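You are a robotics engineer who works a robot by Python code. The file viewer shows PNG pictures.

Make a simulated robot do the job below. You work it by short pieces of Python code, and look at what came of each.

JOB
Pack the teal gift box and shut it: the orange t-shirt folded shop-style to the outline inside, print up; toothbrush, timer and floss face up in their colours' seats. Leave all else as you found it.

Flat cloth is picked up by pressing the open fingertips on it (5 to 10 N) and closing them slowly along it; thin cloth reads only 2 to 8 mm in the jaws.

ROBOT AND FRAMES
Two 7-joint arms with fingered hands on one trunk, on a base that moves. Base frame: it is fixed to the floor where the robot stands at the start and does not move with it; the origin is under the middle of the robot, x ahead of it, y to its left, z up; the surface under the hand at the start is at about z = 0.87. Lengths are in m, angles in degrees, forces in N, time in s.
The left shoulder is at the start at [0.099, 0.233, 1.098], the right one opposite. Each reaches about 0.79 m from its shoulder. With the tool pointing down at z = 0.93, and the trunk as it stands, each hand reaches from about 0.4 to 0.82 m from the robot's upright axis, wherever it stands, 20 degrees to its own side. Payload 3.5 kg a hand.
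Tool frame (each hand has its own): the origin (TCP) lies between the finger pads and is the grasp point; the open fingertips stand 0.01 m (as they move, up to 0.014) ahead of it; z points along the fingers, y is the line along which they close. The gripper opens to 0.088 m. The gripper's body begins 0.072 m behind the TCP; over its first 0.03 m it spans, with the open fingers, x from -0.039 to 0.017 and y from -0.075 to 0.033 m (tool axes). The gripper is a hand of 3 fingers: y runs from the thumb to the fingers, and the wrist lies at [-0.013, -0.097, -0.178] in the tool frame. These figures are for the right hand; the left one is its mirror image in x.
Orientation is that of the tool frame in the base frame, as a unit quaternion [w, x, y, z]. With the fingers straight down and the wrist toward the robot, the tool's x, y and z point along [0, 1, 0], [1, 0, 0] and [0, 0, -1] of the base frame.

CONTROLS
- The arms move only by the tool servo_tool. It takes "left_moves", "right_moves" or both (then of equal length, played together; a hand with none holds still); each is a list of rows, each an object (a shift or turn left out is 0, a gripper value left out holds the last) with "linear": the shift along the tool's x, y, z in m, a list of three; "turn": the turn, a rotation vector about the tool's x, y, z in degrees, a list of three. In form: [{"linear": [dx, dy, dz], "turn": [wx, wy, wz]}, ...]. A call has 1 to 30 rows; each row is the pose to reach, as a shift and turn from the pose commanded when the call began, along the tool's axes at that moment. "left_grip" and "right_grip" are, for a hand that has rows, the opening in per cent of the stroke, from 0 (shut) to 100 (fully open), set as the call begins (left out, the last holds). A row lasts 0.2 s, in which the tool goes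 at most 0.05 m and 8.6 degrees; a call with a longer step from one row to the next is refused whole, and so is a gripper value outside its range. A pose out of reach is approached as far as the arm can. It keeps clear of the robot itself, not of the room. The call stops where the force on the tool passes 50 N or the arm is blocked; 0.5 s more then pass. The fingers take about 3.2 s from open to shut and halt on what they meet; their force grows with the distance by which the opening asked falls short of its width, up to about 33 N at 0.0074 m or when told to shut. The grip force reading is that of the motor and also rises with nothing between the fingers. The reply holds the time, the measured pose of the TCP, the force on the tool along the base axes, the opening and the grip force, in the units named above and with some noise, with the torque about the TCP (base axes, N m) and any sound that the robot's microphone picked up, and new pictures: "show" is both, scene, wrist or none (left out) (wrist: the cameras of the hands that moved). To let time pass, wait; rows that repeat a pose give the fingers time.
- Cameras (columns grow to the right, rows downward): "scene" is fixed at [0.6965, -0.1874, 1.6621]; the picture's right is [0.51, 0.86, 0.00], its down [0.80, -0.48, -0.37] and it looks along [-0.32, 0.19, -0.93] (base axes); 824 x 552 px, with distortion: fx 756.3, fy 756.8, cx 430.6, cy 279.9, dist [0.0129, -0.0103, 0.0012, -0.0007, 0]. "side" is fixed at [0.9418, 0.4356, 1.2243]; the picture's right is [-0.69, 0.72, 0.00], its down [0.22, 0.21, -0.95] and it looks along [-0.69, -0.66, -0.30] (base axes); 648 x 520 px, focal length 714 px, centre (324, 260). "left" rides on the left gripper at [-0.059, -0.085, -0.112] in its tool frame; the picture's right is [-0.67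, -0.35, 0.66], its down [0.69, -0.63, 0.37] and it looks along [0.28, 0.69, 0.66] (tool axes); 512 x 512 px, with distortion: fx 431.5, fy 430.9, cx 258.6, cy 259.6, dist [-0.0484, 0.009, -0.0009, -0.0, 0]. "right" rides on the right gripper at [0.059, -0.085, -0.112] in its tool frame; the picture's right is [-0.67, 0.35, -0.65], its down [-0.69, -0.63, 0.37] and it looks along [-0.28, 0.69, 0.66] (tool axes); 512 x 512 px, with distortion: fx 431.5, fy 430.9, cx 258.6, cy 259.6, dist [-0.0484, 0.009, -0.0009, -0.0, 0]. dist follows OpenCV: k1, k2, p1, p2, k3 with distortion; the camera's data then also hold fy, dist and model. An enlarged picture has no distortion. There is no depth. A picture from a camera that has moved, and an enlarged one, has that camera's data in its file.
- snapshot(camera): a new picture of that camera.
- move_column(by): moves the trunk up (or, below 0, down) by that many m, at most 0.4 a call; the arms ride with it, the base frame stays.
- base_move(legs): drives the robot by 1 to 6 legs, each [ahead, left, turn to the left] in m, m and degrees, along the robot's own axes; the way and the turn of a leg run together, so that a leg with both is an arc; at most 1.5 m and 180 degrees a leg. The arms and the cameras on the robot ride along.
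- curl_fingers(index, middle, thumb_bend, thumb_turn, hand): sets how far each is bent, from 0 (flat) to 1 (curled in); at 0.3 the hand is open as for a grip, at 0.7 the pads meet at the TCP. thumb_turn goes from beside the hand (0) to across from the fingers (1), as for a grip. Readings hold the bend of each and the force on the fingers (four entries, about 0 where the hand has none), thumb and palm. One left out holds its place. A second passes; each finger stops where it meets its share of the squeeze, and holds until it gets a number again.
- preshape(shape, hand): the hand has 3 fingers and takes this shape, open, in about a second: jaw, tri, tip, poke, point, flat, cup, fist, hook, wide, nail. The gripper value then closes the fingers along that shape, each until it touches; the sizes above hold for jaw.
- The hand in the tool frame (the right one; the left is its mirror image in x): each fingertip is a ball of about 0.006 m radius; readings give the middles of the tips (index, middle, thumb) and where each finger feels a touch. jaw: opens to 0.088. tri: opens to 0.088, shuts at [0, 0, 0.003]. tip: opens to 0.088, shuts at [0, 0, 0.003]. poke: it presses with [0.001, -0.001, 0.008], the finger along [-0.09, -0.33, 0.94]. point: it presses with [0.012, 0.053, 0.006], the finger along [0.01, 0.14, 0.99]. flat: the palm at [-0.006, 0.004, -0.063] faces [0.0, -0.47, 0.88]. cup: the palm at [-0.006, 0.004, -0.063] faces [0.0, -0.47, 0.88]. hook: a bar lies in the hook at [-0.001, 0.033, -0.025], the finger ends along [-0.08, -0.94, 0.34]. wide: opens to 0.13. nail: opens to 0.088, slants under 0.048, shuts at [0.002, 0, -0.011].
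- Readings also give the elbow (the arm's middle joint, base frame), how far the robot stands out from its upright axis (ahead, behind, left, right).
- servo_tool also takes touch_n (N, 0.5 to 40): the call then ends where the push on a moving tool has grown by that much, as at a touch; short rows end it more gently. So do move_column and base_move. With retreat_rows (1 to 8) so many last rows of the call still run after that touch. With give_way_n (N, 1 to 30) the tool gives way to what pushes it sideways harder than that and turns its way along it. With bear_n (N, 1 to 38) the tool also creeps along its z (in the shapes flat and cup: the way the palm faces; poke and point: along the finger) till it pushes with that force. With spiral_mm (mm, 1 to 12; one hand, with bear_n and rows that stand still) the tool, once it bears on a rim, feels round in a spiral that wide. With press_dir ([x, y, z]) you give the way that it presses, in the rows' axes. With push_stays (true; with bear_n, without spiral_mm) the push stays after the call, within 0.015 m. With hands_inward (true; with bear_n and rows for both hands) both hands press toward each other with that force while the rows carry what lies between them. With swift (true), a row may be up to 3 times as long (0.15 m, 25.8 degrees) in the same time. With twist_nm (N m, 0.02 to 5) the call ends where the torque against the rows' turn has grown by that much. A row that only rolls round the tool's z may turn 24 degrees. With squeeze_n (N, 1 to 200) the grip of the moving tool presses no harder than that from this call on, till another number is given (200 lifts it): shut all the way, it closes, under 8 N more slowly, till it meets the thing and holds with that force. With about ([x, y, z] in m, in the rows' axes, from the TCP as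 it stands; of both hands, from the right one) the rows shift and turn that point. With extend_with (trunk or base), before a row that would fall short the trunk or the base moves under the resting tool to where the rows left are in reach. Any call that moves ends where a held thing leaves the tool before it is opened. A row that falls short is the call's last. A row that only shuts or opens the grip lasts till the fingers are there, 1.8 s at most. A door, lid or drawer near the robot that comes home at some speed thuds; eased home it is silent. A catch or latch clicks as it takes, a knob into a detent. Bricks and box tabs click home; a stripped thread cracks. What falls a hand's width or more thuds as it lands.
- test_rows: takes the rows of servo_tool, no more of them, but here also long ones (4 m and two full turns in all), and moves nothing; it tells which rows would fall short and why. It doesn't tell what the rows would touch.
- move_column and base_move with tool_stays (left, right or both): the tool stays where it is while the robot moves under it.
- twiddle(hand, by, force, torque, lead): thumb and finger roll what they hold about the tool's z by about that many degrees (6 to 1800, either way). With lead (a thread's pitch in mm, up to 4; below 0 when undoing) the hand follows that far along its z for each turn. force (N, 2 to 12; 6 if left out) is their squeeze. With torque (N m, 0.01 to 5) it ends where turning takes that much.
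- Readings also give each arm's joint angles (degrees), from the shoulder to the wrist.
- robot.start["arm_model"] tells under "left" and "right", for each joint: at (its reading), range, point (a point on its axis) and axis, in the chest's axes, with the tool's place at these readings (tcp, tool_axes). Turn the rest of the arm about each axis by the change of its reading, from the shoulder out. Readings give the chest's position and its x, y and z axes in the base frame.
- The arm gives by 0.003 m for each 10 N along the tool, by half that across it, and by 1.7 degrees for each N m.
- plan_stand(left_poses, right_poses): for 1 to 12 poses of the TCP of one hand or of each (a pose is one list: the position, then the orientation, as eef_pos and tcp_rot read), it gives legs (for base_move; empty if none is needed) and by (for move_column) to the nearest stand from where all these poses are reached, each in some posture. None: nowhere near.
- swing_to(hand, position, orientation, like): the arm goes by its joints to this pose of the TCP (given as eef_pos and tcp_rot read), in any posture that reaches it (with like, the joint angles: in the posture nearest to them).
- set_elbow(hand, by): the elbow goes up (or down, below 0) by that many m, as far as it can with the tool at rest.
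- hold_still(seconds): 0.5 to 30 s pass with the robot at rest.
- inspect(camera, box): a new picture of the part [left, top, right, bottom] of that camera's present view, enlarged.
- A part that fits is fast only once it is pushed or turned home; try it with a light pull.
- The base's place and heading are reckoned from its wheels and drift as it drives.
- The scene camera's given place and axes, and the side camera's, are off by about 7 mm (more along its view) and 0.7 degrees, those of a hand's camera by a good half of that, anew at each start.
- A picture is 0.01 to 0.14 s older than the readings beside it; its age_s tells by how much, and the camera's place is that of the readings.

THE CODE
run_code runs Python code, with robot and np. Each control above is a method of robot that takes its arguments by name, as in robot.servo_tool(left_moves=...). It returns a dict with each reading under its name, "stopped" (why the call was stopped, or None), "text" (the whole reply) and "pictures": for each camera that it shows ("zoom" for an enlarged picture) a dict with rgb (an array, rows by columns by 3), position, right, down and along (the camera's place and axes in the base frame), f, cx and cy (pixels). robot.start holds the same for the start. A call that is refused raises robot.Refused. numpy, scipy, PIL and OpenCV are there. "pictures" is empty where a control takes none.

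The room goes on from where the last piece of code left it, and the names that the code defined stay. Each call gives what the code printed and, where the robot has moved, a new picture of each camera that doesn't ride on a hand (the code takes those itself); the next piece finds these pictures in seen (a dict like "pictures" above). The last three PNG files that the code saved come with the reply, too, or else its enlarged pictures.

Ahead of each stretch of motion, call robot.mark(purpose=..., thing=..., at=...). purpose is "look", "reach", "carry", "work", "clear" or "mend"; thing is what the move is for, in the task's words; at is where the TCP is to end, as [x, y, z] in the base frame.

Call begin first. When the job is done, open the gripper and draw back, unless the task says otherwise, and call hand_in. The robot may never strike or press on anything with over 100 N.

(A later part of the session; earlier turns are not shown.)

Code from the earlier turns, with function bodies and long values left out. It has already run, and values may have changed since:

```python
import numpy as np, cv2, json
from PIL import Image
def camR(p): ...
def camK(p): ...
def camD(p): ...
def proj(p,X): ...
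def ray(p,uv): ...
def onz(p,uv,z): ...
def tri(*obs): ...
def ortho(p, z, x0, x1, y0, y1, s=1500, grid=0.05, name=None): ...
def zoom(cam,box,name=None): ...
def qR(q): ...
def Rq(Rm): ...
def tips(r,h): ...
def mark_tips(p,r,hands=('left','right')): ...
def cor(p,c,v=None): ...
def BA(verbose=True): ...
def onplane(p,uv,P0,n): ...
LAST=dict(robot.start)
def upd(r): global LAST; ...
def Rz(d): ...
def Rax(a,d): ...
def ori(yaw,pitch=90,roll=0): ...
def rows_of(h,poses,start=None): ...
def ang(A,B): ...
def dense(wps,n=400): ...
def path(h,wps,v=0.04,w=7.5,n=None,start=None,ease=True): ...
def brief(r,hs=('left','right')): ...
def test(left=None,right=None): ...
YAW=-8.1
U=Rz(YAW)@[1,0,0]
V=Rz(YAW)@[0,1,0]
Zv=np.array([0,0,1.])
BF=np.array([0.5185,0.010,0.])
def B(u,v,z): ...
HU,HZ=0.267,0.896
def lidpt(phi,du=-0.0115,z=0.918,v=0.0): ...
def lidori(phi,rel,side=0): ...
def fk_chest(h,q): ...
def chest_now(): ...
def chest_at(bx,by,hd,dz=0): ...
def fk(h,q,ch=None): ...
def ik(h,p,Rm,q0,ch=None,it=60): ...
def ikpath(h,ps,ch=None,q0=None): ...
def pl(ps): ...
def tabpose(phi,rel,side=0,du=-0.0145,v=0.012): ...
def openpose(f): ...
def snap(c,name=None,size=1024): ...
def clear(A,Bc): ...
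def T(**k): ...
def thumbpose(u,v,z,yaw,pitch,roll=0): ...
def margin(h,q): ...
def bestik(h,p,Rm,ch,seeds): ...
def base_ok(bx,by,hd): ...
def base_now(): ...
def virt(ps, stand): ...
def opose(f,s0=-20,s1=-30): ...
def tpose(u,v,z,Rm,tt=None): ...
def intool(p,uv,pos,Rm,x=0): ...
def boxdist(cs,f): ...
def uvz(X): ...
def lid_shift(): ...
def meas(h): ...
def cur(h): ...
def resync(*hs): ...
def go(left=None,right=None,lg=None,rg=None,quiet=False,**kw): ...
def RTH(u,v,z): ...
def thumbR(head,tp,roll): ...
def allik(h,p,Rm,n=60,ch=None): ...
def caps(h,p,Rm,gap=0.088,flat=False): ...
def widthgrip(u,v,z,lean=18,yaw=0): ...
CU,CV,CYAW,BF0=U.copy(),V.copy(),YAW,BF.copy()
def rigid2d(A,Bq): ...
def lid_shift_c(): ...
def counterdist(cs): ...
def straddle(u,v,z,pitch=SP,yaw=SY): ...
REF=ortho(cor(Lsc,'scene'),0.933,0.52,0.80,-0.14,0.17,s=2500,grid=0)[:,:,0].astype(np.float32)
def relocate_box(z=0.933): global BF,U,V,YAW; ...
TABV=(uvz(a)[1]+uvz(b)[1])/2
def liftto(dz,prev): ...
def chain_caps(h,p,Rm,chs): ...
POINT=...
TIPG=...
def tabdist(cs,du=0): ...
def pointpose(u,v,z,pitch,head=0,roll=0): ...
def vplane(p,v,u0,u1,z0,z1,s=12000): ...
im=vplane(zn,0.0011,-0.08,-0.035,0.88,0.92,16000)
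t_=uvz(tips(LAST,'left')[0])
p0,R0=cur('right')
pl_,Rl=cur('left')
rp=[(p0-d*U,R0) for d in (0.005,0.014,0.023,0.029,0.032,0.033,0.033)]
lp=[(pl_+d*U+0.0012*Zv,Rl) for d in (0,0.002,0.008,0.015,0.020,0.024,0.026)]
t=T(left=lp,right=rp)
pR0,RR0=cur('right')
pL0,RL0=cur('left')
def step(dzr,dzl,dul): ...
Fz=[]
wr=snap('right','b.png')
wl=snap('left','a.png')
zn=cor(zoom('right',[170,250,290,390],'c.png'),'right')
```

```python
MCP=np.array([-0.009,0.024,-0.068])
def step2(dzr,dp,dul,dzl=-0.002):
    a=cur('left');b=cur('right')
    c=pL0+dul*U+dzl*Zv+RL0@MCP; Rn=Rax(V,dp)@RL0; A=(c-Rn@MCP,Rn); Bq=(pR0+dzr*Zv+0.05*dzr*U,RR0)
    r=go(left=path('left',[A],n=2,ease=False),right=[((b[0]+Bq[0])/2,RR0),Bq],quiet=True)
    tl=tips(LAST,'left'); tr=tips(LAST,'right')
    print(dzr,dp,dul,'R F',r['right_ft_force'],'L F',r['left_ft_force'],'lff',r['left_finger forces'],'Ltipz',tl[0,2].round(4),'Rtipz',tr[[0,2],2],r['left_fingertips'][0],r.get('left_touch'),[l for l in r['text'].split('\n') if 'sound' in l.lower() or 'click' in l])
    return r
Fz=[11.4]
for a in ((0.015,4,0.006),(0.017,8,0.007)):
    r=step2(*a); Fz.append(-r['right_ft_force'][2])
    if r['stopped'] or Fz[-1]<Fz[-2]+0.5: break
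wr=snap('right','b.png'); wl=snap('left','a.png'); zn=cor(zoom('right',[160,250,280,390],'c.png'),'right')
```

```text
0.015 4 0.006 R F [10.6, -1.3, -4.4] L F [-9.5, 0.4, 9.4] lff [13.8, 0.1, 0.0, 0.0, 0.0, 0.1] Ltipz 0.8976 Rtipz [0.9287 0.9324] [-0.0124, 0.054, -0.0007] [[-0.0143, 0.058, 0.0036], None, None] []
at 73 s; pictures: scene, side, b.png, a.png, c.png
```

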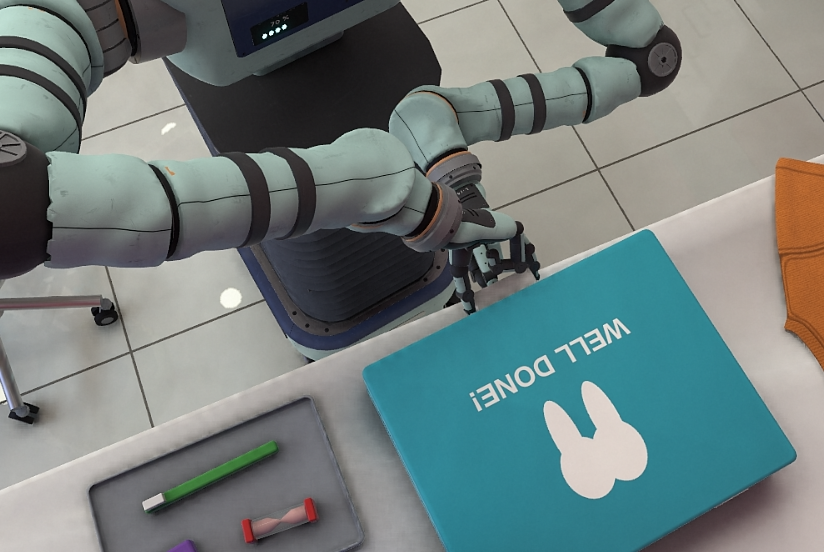

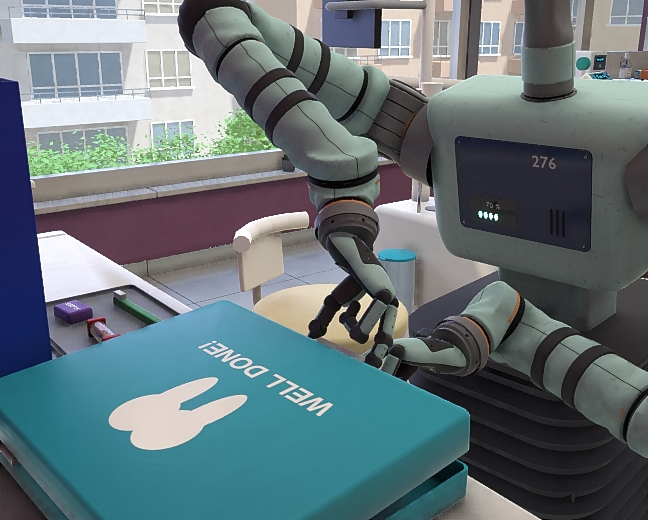

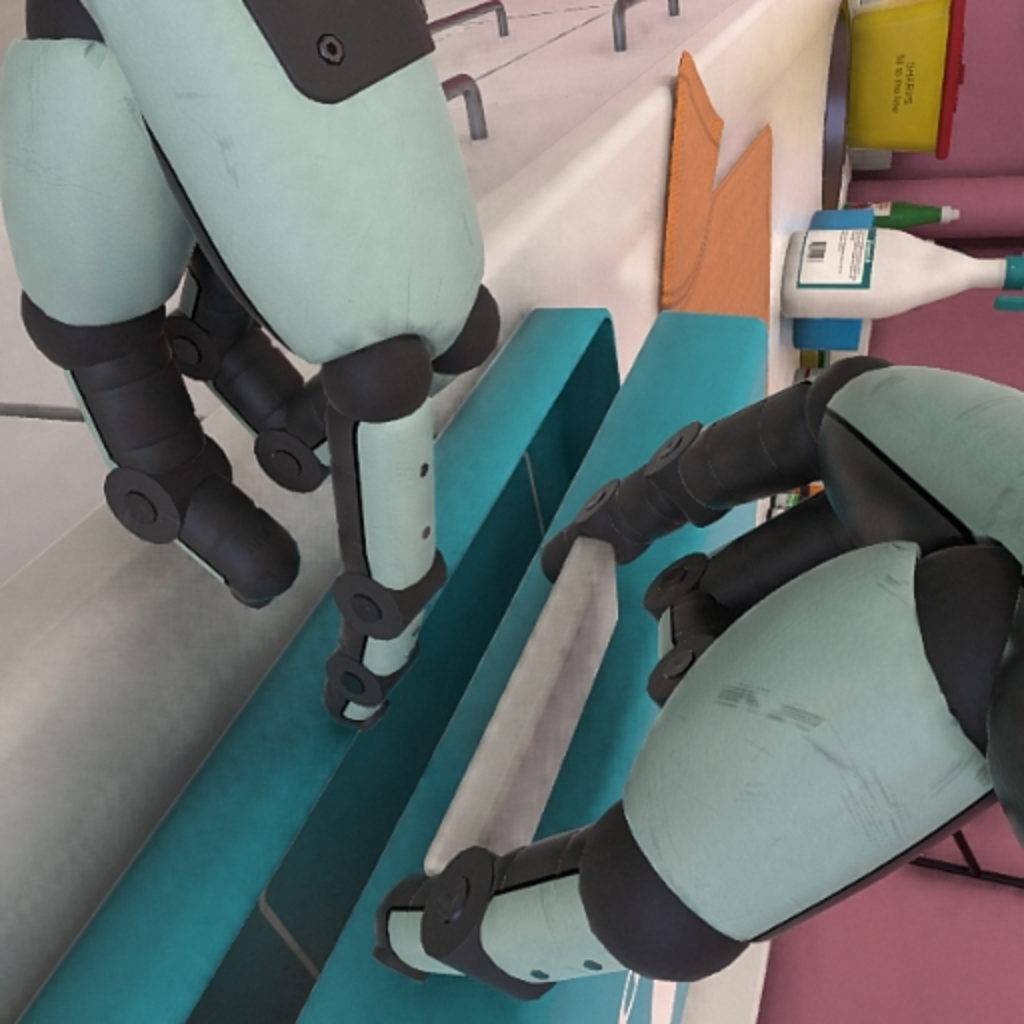

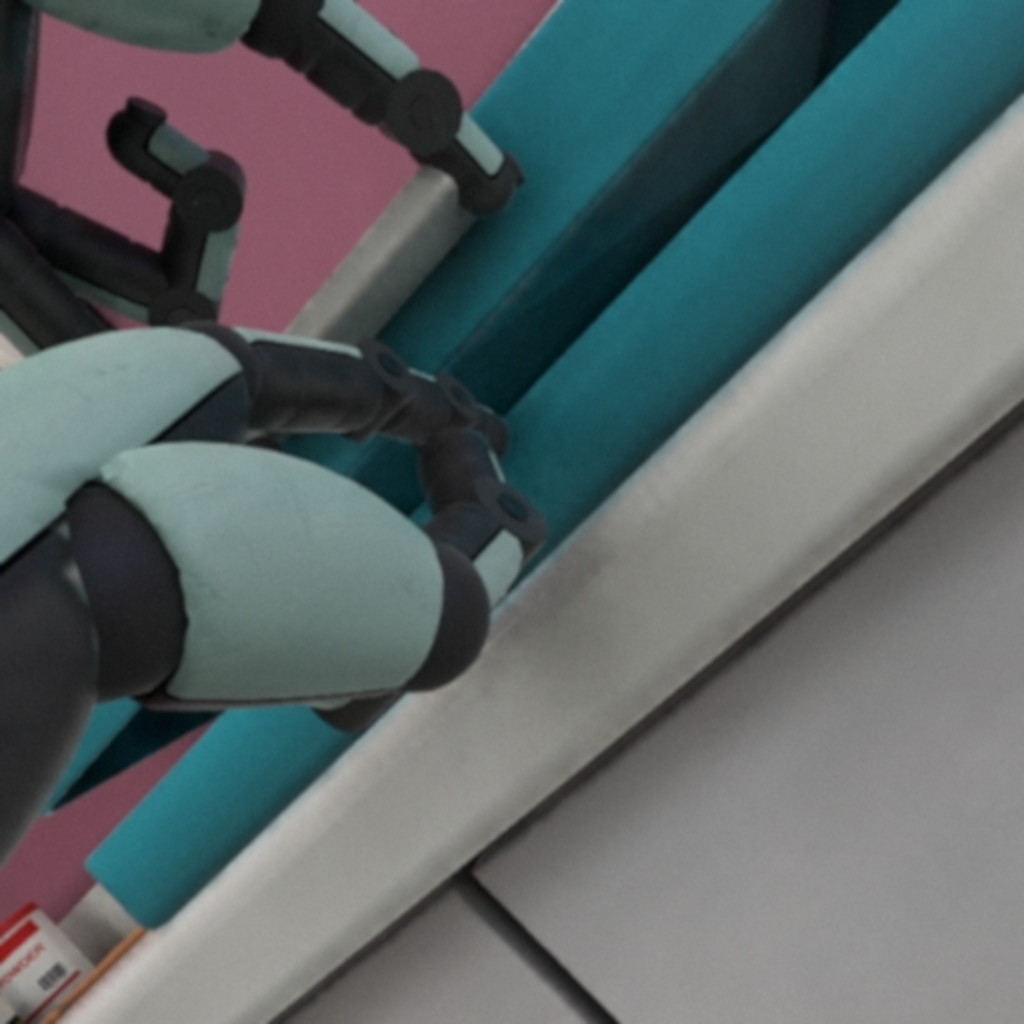

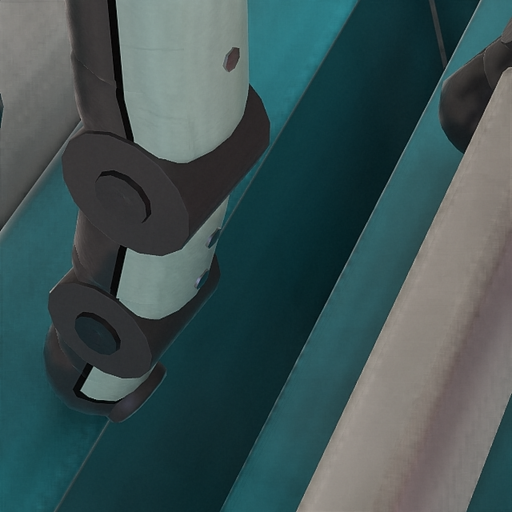

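```python
def fit_lid(phi,box=[400,280,740,552]):
    global U,V,YAW,BF
    p=cor(zoom('scene',box),'scene'); H_,W_=REF.shape
    for it in range(2):
        yy,xx=np.meshgrid(0.17-(np.arange(W_)+.5)/2500,0.80-(np.arange(H_)+.5)/2500)
        X0=np.c_[xx.ravel(),yy.ravel(),np.zeros(xx.size)]-BF0; u=X0@CU; v=X0@CV
        X=B(HU,0,HZ)+(np.outer(u-HU,U)+np.outer(v,V)+(0.933-HZ)*Zv)@Rax(V,phi).T
        uv=proj(p,X).astype(np.float32); b=cv2.remap(np.ascontiguousarray(p['rgb']),uv[:,0].reshape(H_,W_),uv[:,1].reshape(H_,W_),cv2.INTER_CUBIC)[:,:,0].astype(np.float32)
        A=[];Bq=[]
        for x,y in ((0.609,0.072),(0.598,0.0),(0.589,-0.06),(0.64,-0.005),(0.675,-0.011),(0.715,-0.016)):
            c,r_=int((0.17-y)*2500),int((0.80-x)*2500)
            m=cv2.matchTemplate(b[r_-110:r_+110,c-110:c+110],REF[r_-45:r_+45,c-45:c+45],cv2.TM_CCOEFF_NORMED); _,mx,_,l=cv2.minMaxLoc(m)
            if mx>0.85:
                for L_,(cc,rr) in ((A,(c,r_)),(Bq,(c+l[0]-65,r_+l[1]-65))):
                    q=np.array([0.80-rr/2500,0.17-cc/2500,0])-BF0; L_.append(B(q@CU,q@CV,0))
        th,t=rigid2d(A,Bq); YAW+=th; U=Rz(YAW)@[1,0,0]; V=Rz(YAW)@[0,1,0]; BF=Rz(th)@BF+t
    print('box',len(A),round(YAW,2),BF,'moved',(BF-BF0)@CU,(BF-BF0)@CV)
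fit_lid(3.6)
print([uvz(x) for x in tips(LAST,'right')])
GP=np.array([0.001,0,0.0015])
def rarc(f,lean,gu=-0.0112,gz=0.9155):
    Rm=widthgrip(0,0,0,lean)[1]; return (lidpt(f,gu,gz,TABV)-Rm@GP,Rm)
print(rarc(3.6,35)[0],meas('right')[0],ang(rarc(3.6,35)[1],meas('right')[1]))
for leans in ((35,35),(35,25),(35,15)):
    ps=[rarc(f,np.interp(f,[4,60],leans)) for f in (6,12,20,28,36,44,52,60,68,76)]
    print(leans,T(right=ps)[:250])
for sta in ((0.11,0.05,0),(0.11,0.12,0),(0.13,0.15,-8),(0.12,0.12,10)):
  for lean in (30,45):
    ps=[rarc(f,lean) for f in (50,60,70,80,90,100,105,110,115)]
    print(sta,lean,T(right=virt(ps,sta))[:150])
```

```text
box 6 -4.16 [0.4938 0.0149 0.    ] moved -0.025127167177229508 0.0013659070446902341
[array([-0.0104,  0.0376,  0.9287]), array([-0.033 , -0.0005,  0.976 ]), array([-0.0082, -0.037 ,  0.9324])]
[0.4845 0.0168 0.9347] [0.483  0.0165 0.9321] 0.9213048088512522
(35, 35) every row is in reach
(35, 25) right hand would fall short: row 10 (row 10: the arm is stretched; short by 0.021 m and 0.0 degrees; no clear posture reaches the last pose from here; it does with the base 0.1 m ahead and 0.0 to the left; it does with the tool turned by [18.0, -23.0
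(35, 15) right hand would fall short: row 9, 10 (row 9: the arm is stretched; short by 0.013 m and 0.0 degrees; no clear posture reaches the last pose from here; it does with the base 0.2 m ahead and 0.0 to the left; with extend_with the robot looks for a pla
(0.11, 0.05, 0) 30 right hand would fall short: row 1, 2, 3, 4, 5, 7, 8, 9 (row 1: joint 7 at its end (1 is at the shoulder); short by 0.086 m and 2.0 degrees; no clear 
(0.11, 0.05, 0) 45 right hand would fall short: row 1, 2, 3, 4, 5, 6, 7, 8, 9 (row 1: joint 1, 7 at its end (1 is at the shoulder); short by 0.008 m and 0.0 degrees; no 
(0.11, 0.12, 0) 30 right hand would fall short: row 1, 2, 3, 4, 5, 7, 8, 9 (row 1: joint 3 at its end (1 is at the shoulder); short by 0.1 m and 2.0 degrees; no clear po
(0.11, 0.12, 0) 45 right hand would fall short: row 1, 2, 3, 4, 5, 6, 7, 8, 9 (row 1: joint 1, 7 at its end (1 is at the shoulder); short by 0.044 m and 2.0 degrees; no 
(0.13, 0.15, -8) 30 right hand would fall short: row 1, 6, 7, 8, 9 (row 1: joint 1, 3 at its end (1 is at the shoulder); short by 0.054 m and 2.0 degrees; no clear postur
(0.13, 0.15, -8) 45 right hand would fall short: row 1, 2, 3, 4, 5, 6, 7, 9 (row 1: joint 1, 7 at its end (1 is at the shoulder); short by 0.042 m and 2.0 degrees; no cle
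(0.12, 0.12, 10) 30 right hand would fall short: row 1, 2, 3, 4, 5, 6, 7, 8, 9 (row 1: joint 1, 3, 7 at its end (1 is at the shoulder); short by 0.118 m and 5.0 degrees; 
(0.12, 0.12, 10) 45 right hand would fall short: row 1, 2, 3, 4, 5, 6, 7, 8, 9 (row 1: joint 1, 7 at its end (1 is at the shoulder); short by 0.077 m and 3.0 degrees; ano
at 73 s; pictures: scene, side, 298_zoom.png
```

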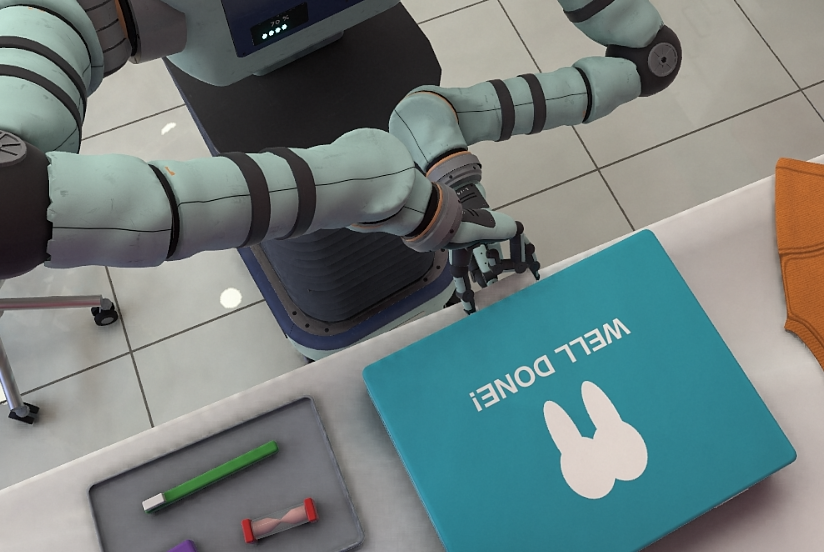

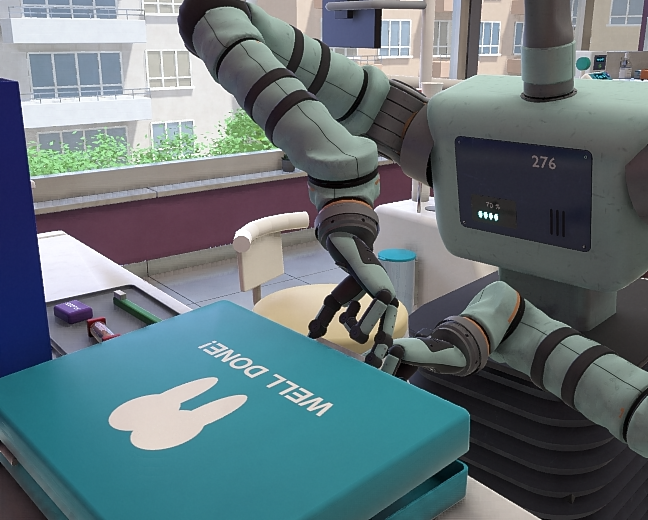

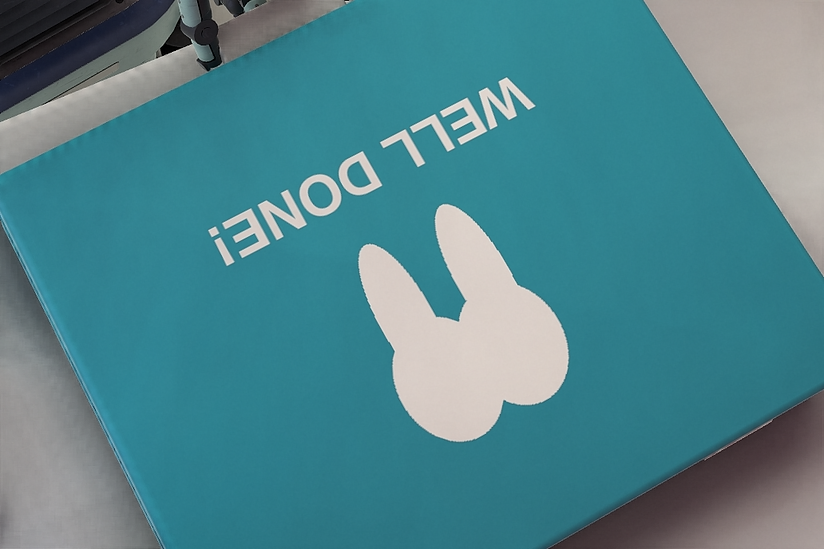

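```python
def binderdist(pts_r):
    best=9
    for p,r_ in pts_r:
        q=np.array(p)-[0.6655,-0.2046,0]; q=np.array([q@CU,q@CV,q[2]])
        d=np.maximum(np.maximum(np.array([0,-.42,.87])-q,q-np.array([.29,0.003,1.19])),0); best=min(best,np.linalg.norm(d)-r_)
    return round(best,3)
def armpts(h,q,ch=None):
    p,Rm,pts=fk(h,q,ch); out=[]
    for a,b,r_ in ((pts[1],pts[3],.06),(pts[3],pts[5],.052),(pts[5],pts[6],.045)):
        out+=[(a*(1-t)+b*t,r_) for t in np.linspace(0,1,8)]
    return out+[(c[1],c[2]) for c in caps(h,p,Rm)]
b0,h0=base_now()
for sta in ((0.12,0.0,0),(0.12,0.05,0),(0.13,0.0,-8),(0.13,0.08,-8),(0.12,0.0,10),(0.12,0.08,10)):
  for l1,l2 in ((35,35),(35,48),(25,35)):
    A=[rarc(f,np.interp(f,[4,66],[35,l1])) for f in (12,25,40,54,66)]
    M=[virt([A[-1]],(b0[0]+(sta[0]-b0[0])*k,b0[1]+(sta[1]-b0[1])*k,sta[2]*k))[0] for k in (.33,.66,1)]
    Cc=[rarc(f,np.interp(f,[66,105],[l1,l2])) for f in (80,90,100,105,110,115)]
    o=ikpath('right',A+M+virt(Cc,sta)); ch=chest_at(*sta)
    print(sta,l1,l2,[binderdist(armpts('right',q,ch)) for q,e in o[-6::2]],T(right=A+M+virt(Cc,sta))[:130])
```

```text
(0.12, 0.0, 0) 35 35 [np.float64(0.125), np.float64(0.085), np.float64(0.05)] right hand would fall short: row 12, 13, 14 (row 12: the arm is stretched; short by 0.006 m and 0.0 degrees; no clear posture reac
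(0.12, 0.0, 0) 35 48 [np.float64(0.124), np.float64(0.088), np.float64(0.057)] every row is in reach
(0.12, 0.0, 0) 25 35 [np.float64(0.11), np.float64(0.084), np.float64(0.05)] right hand would fall short: row 12, 13, 14 (row 12: the arm is stretched; short by 0.008 m and 0.0 degrees; no clear posture reac
(0.12, 0.05, 0) 35 35 [np.float64(0.124), np.float64(0.094), np.float64(0.057)] right hand would fall short: row 8, 13, 14 (row 8: joint 1, 3, 5 at its end (1 is at the shoulder); short by 0.011 m and 0.0 degre
(0.12, 0.05, 0) 35 48 [np.float64(0.121), np.float64(0.092), np.float64(0.065)] right hand would fall short: row 8 (row 8: joint 1, 3, 5 at its end (1 is at the shoulder); short by 0.011 m and 0.0 degrees; anot
(0.12, 0.05, 0) 25 35 [np.float64(0.126), np.float64(0.092), np.float64(0.057)] right hand would fall short: row 13, 14 (row 13: the arm is stretched; short by 0.017 m and 0.0 degrees; no clear posture reaches 
(0.13, 0.0, -8) 35 35 [np.float64(0.124), np.float64(0.073), np.float64(0.046)] right hand would fall short: row 11, 12, 13, 14 (row 11: the arm would meet the robot's body; short by 0.015 m and 0.0 degrees; no
(0.13, 0.0, -8) 35 48 [np.float64(0.123), np.float64(0.084), np.float64(0.046)] right hand would fall short: row 13, 14 (row 13: the arm would meet the robot's body; short by 0.015 m and 0.0 degrees; no clear p
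(0.13, 0.0, -8) 25 35 [np.float64(0.108), np.float64(0.074), np.float64(0.048)] right hand would fall short: row 11, 12, 13, 14 (row 11: the arm is stretched; short by 0.024 m and 1.0 degrees; no clear posture 
(0.13, 0.08, -8) 35 35 [np.float64(0.124), np.float64(0.088), np.float64(0.059)] right hand would fall short: row 12, 13, 14 (row 12: the arm is stretched; short by 0.019 m and 0.0 degrees; no clear posture reac
(0.13, 0.08, -8) 35 48 [np.float64(0.123), np.float64(0.091), np.float64(0.063)] right hand would fall short: row 14 (row 14: the arm is stretched; short by 0.016 m and 0.0 degrees; no clear posture reaches the 
(0.13, 0.08, -8) 25 35 [np.float64(0.125), np.float64(0.083), np.float64(0.061)] right hand would fall short: row 12, 13, 14 (row 12: the arm is stretched; short by 0.023 m and 1.0 degrees; no clear posture reac
(0.12, 0.0, 10) 35 35 [np.float64(0.105), np.float64(0.093), np.float64(0.064)] right hand would fall short: row 7, 8, 9, 10 (row 7: joint 3, 5 at its end (1 is at the shoulder); short by 0.031 m and 3.0 degree
(0.12, 0.0, 10) 35 48 [np.float64(0.096), np.float64(0.076), np.float64(0.062)] right hand would fall short: row 7, 8, 9, 10, 11, 12 (row 7: joint 3, 5 at its end (1 is at the shoulder); short by 0.031 m and 3.
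(0.12, 0.0, 10) 25 35 [np.float64(0.115), np.float64(0.126), np.float64(0.128)] right hand would fall short: row 8, 9, 10 (row 8: joint 3, 5 at its end (1 is at the shoulder); short by 0.049 m and 4.0 degrees; 
(0.12, 0.08, 10) 35 35 [np.float64(0.1), np.float64(0.096), np.float64(0.078)] right hand would fall short: row 7, 8, 9, 10, 11 (row 7: joint 3, 5 at its end (1 is at the shoulder); short by 0.062 m and 4.0 de
(0.12, 0.08, 10) 35 48 [np.float64(0.09), np.float64(0.074), np.float64(0.067)] right hand would fall short: row 7, 8, 9, 10, 11, 12, 13 (row 7: joint 3, 5 at its end (1 is at the shoulder); short by 0.062 m an
(0.12, 0.08, 10) 25 35 [np.float64(0.126), np.float64(0.073), np.float64(0.078)] right hand would fall short: row 7, 8, 9, 10, 11 (row 7: joint 3, 5 at its end (1 is at the shoulder); short by 0.025 m and 1.0 de
at 73 s; pictures: scene, side
```

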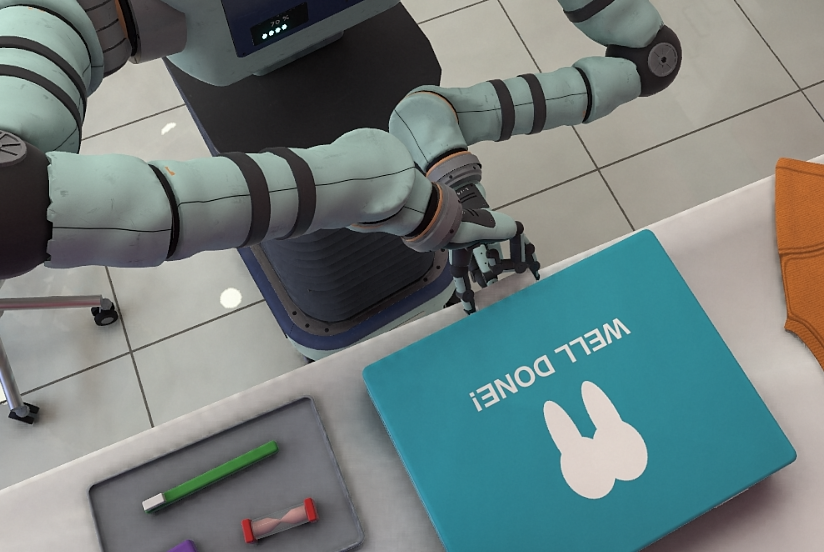

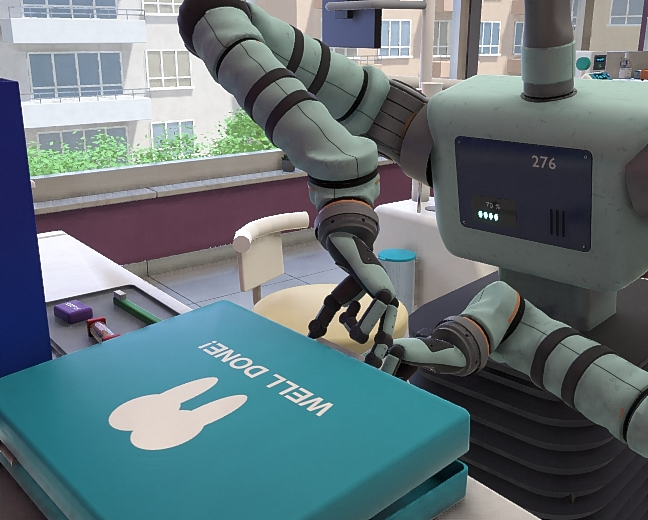

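```python
pl_,Rl=cur('left')
lp=[(pl_-0.008*U+0.001*Zv,Rl),(pl_-0.02*U+0.004*Zv,Rl)]
LH=(np.array([0.43,0.29,1.09]),ori(-12,90))
lp+=path('left',[(pl_-0.02*U+0.07*V+0.035*Zv,Rax(V,6)@Rl),(np.array([0.44,0.2,0.99]),ori(-8,70)),LH],start=lp[-1],v=0.035,w=7)
n=len(lp)
k=np.r_[0,0,np.linspace(0,1,n-1)[1:]]; fs=3.6+(70-3.6)*(0.35*k+0.65*(3*k**2-2*k**3))
rp=[rarc(f,35) for f in fs]
off=(meas('right')[0]-rp[0][0])*[0,0,1]
rp=[(p+off*max(0,1-f/30),Rm) for (p,Rm),f in zip(rp,fs)]
t=T(left=lp,right=rp); print(n,t,fs.round(0))
for a,b,f in zip(lp,rp,fs):
    cs=chain_caps('left',*a,POINT); print(counterdist(cs),boxdist(cs,f),clear(cs,chain_caps('right',*b,TIPG))[0])
```

```text
14 left hand would fall short: row 5, 6, 7, 8, 9, 10, 11, 12, 13, 14 (row 5: joint 4 at its end (1 is at the shoulder); short by 0.02 m and 2.0 degrees; another posture of the arm reaches the last pose; with extend_with the robot looks for a place from which the rows are in reach) [ 4.  4.  6. 11. 16. 23. 30. 37. 44. 51. 57. 63. 67. 70.]
(np.float64(0.0101), 'thumb') 0.001 (('index', 'index'), np.float64(0.035))
(np.float64(0.0186), 'index') 0.013 (('index', 'index'), np.float64(0.038))
(np.float64(0.0234), 'index') 0.011 (('index', 'index'), np.float64(0.033))
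(np.float64(0.0328), 'thumb') 0.013 (('index', 'index'), np.float64(0.038))
(np.float64(0.0462), 'thumb') 0.022 (('index', 'index'), np.float64(0.061))
(np.float64(0.0653), 'thumb') 0.034 (('index', 'index'), np.float64(0.086))
(np.float64(0.0871), 'index') 0.048 (('index', 'index'), np.float64(0.113))
(np.float64(0.1087), 'index') 0.066 (('index', 'index'), np.float64(0.14))
(np.float64(0.1299), 'index') 0.086 (('index', 'index'), np.float64(0.169))
(np.float64(0.1497), 'index') 0.109 (('index', 'index'), np.float64(0.197))
(np.float64(0.1696), 'index') 0.136 (('index', 'index'), np.float64(0.226))
(np.float64(0.1898), 'index') 0.162 (('index', 'index'), np.float64(0.254))
(np.float64(0.2062), 'index') 0.185 (('index', 'index'), np.float64(0.276))
(np.float64(0.2134), 'index') 0.2 (('index', 'index'), np.float64(0.289))
at 73 s; pictures: scene, side
```

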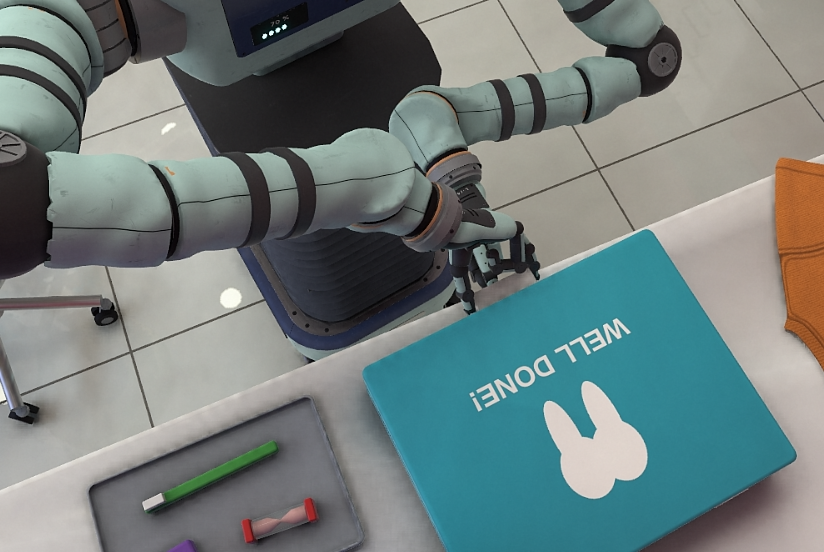

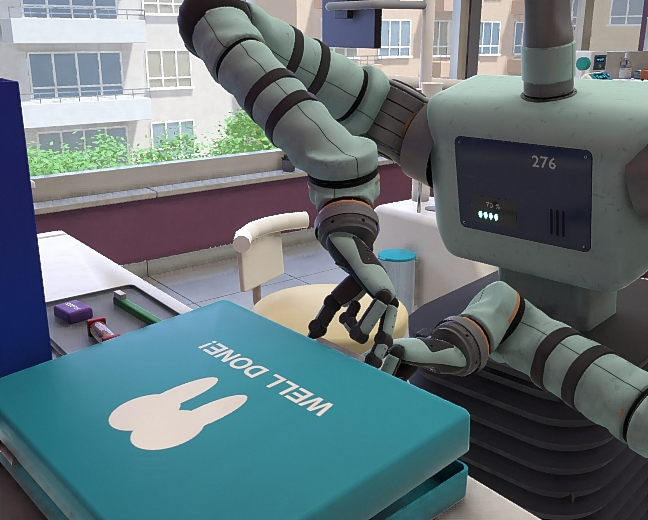

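```python
pl_,Rl=cur('left'); lp0=[(pl_-0.008*U+0.001*Zv,Rl),(pl_-0.018*U+0.004*Zv,Rl)]
opts={}
for nm,w in {'a':[(np.array([0.455,0.06,0.915]),ori(5,62)),(np.array([0.46,0.14,0.98]),ori(5,85)),(np.array([0.49,0.27,1.08]),ori(-10,90))],
             'b':[(np.array([0.45,0.05,0.91]),ori(0,66)),(np.array([0.46,0.12,0.99]),ori(0,92)),(np.array([0.49,0.27,1.08]),ori(-10,90))],
             'c':[(np.array([0.45,0.07,0.90]),ori(10,65)),(np.array([0.47,0.18,0.97]),ori(10,88)),(np.array([0.50,0.28,1.08]),ori(-10,90))]}.items():
    lp=lp0+path('left',w,start=lp0[-1],v=0.035,w=7.5); n=len(lp)
    k=np.r_[0,0,np.linspace(0,1,n-1)[1:]]; fs=3.6+(70-3.6)*np.sin(k*np.pi/2)**1.25
    rp=[rarc(f,35) for f in fs]; off=(meas('right')[0]-rp[0][0])*[0,0,1]
    rp=[(p+off*max(0,1-f/30),Rm) for (p,Rm),f in zip(rp,fs)]
    def liddist(cs,f):
        best=9
        for nm_,p,r_ in cs:
            q=Rax(V,-f)@(p-B(HU,0,HZ))+B(HU,0,HZ)-BF; q=np.array([q@U,q@V,q[2]])
            for lo,hi in (([0,-.1665,.897],[.264,.1665,.932]),([-.02,-.035,.915],[0,.035,.921])):
                best=min(best,np.linalg.norm(np.maximum(np.maximum(np.array(lo)-q,q-np.array(hi)),0))-r_)
            q=uvz(p); best=min(best,np.linalg.norm(np.maximum(np.maximum(np.array([0,-.1665,.87])-q,q-np.array([.264,.1665,.897])),0))-r_)
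        return round(best,3)
    print(nm,n,T(left=lp,right=rp)[:160],fs.round(0))
    print('   ',[float(liddist(chain_caps('left',*a,POINT),f)) for a,f in zip(lp,fs)],min(clear(chain_caps('left',*a,POINT),chain_caps('right',*b,TIPG))[0][1] for a,b in zip(lp,rp)),min(counterdist(chain_caps('left',*a,POINT)) for a in lp))
    opts[nm]=(lp,rp)
```

```text
a 14 every row is in reach [ 4.  4.  9. 16. 24. 32. 39. 47. 53. 59. 64. 67. 69. 70.]
    [0.001, 0.011, 0.007, 0.019, 0.036, 0.05, 0.063, 0.077, 0.096, 0.115, 0.136, 0.156, 0.163, 0.166] 0.035 (np.float64(0.0101), 'thumb')
b 15 every row is in reach [ 4.  4.  8. 15. 22. 29. 36. 43. 50. 56. 61. 65. 68. 69. 70.]
    [0.001, 0.011, 0.007, 0.011, 0.023, 0.038, 0.054, 0.07, 0.087, 0.107, 0.126, 0.143, 0.152, 0.162, 0.166] 0.035 (np.float64(0.0101), 'thumb')
c 15 left hand would fall short: row 9, 10, 11, 12, 13, 14, 15 (row 9: the arm would meet the robot's body; short by 0.026 m and 4.0 degrees; another posture of the  [ 4.  4.  8. 15. 22. 29. 36. 43. 50. 56. 61. 65. 68. 69. 70.]
    [0.001, 0.011, 0.008, 0.005, 0.011, 0.021, 0.033, 0.045, 0.058, 0.075, 0.1, 0.128, 0.158, 0.161, 0.163] 0.035 (np.float64(0.0101), 'thumb')
at 73 s; pictures: scene, side
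```

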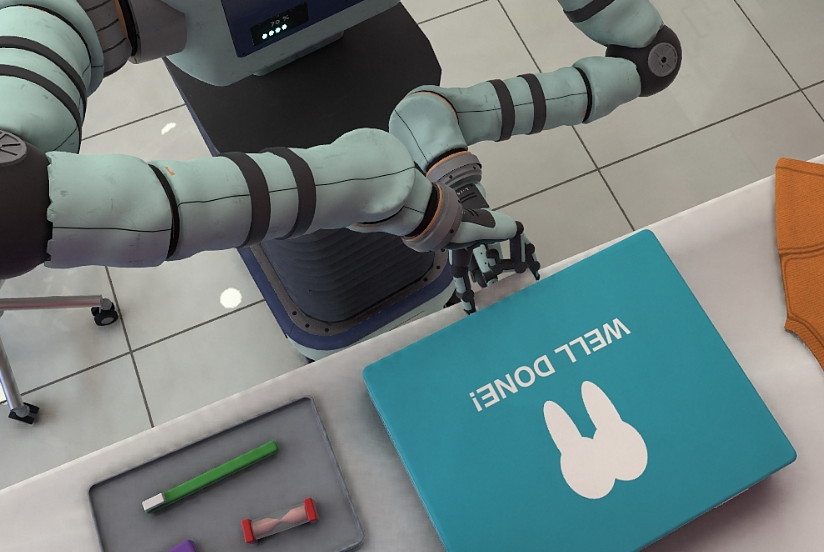

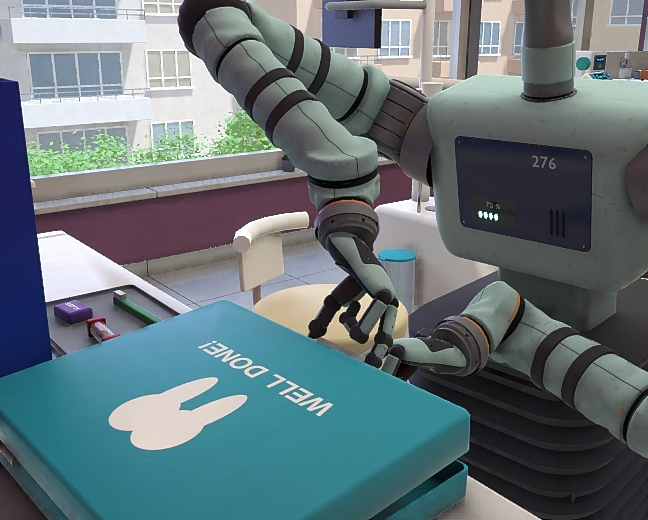

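```python
lp,rp=opts['a']
robot.mark(purpose='work',thing='gift box lid',at=rp[-1][0].tolist())
r=go(left=lp[:7],right=rp[:7],squeeze_n=15)
print(LAST['right_fingertips'])
wr=snap('right','b.png')
```

```text
t 75.7 stopped: stopped in row 7 (right hand): the held thing left the tool; the commanded pose is now the measured one
  left [0.4578 0.1064 0.9548] F [1.4, 0.6, 0.8] gap 0.0805 grip 0.0 ff [0.1, 0.0, 0.0, 0.1, 0.0, 0.0] q [42.9, -11.7, -13.9, 137.7, 42.9, -164.0, 80.7]
  right [0.5578 0.011  1.09  ] F [-0.2, 0.6, -1.2] gap 0.0178 grip 0.2 ff [0.0, 0.1, 0.1, 0.0, 0.1, 0.0] q [166.1, 34.8, -146.9, 100.8, -141.0, -16.3, -103.8]
  > left joints allow a turn about the tool's z of: [20.0, 0.0]
  > right joints allow a turn about the tool's z of: [360.0, -110.0]
  > stopped in row 7 (right hand): the held thing left the tool; the commanded pose is now the measured one
  (resync left 0.0005 0.3 )
  (resync right 0.001 0.3 )
[[0.0023, 0.0049, 0.0003], [-0.0072, -0.0017, -0.0486], [0.0022, -0.0051, -0.0014]]
at 76 s; pictures: scene, side, b.png
```

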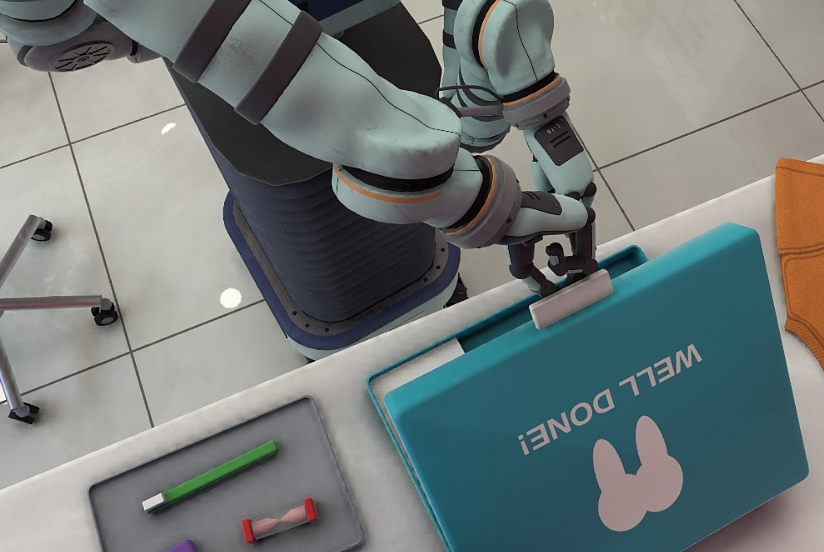

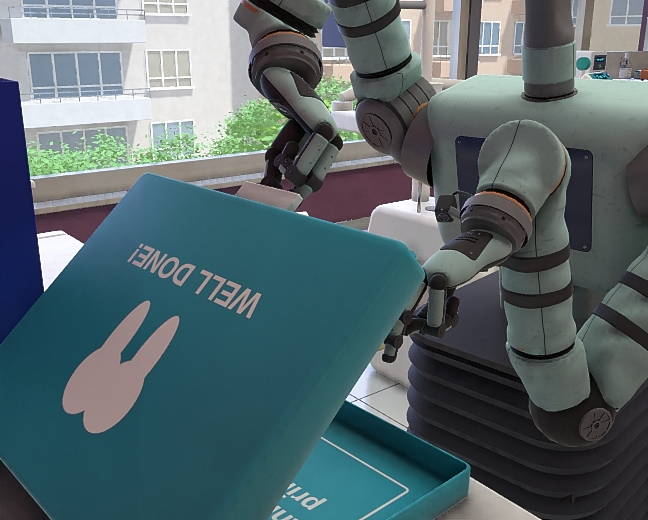

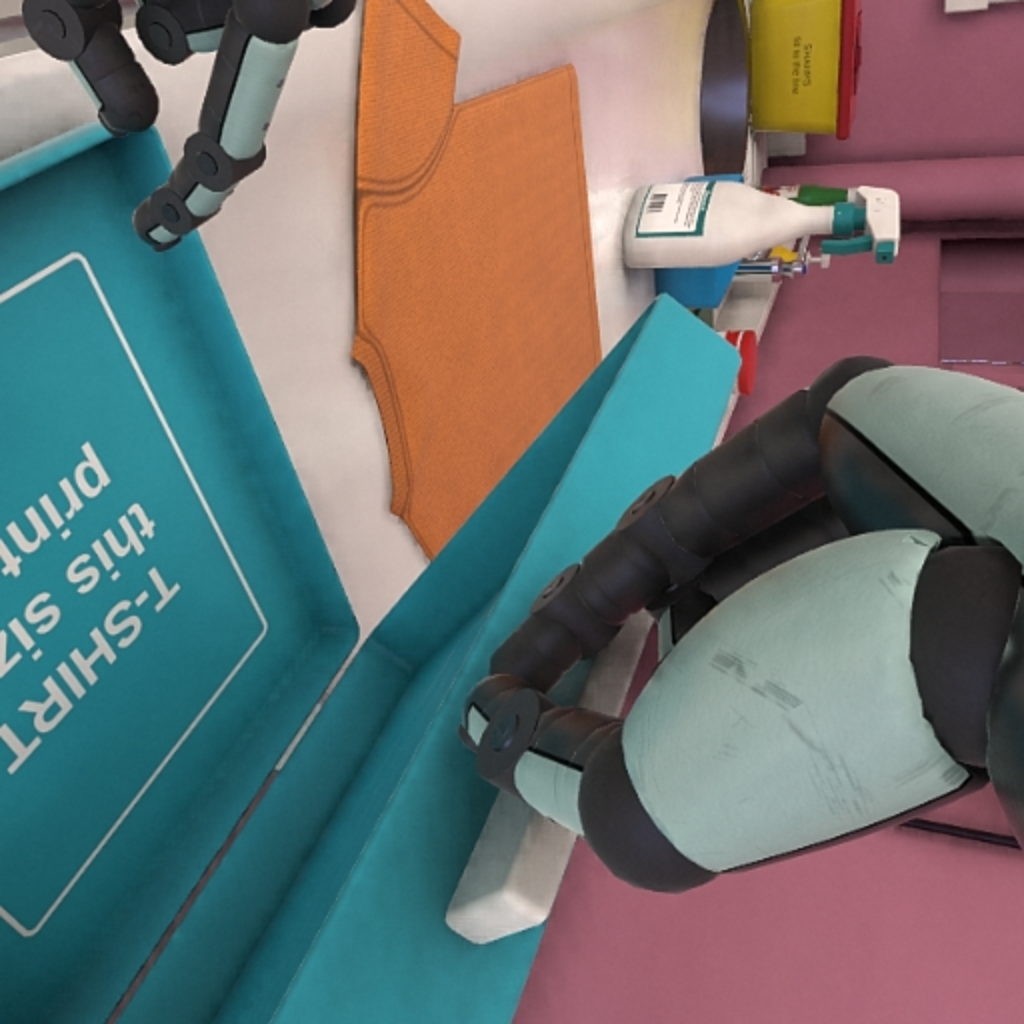

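```python
s1=cor(zoom('scene',[350,210,780,470],'a.png'),'scene'); s2=cor(zoom('side',[130,140,480,520],'b.png'),'side')
print([uvz(x) for x in tips(LAST,'right')],LAST['right_finger forces'],LAST['left_elbow'])
```

```text
[array([0.0624, 0.0057, 1.0885]), array([ 0.0423, -0.0011,  1.134 ]), array([ 0.0615, -0.0044,  1.0899])] [0.0, 0.1, 0.1, 0.0, 0.1, 0.0] [0.237, 0.145, 0.835]
at 76 s; pictures: a.png, b.png
```

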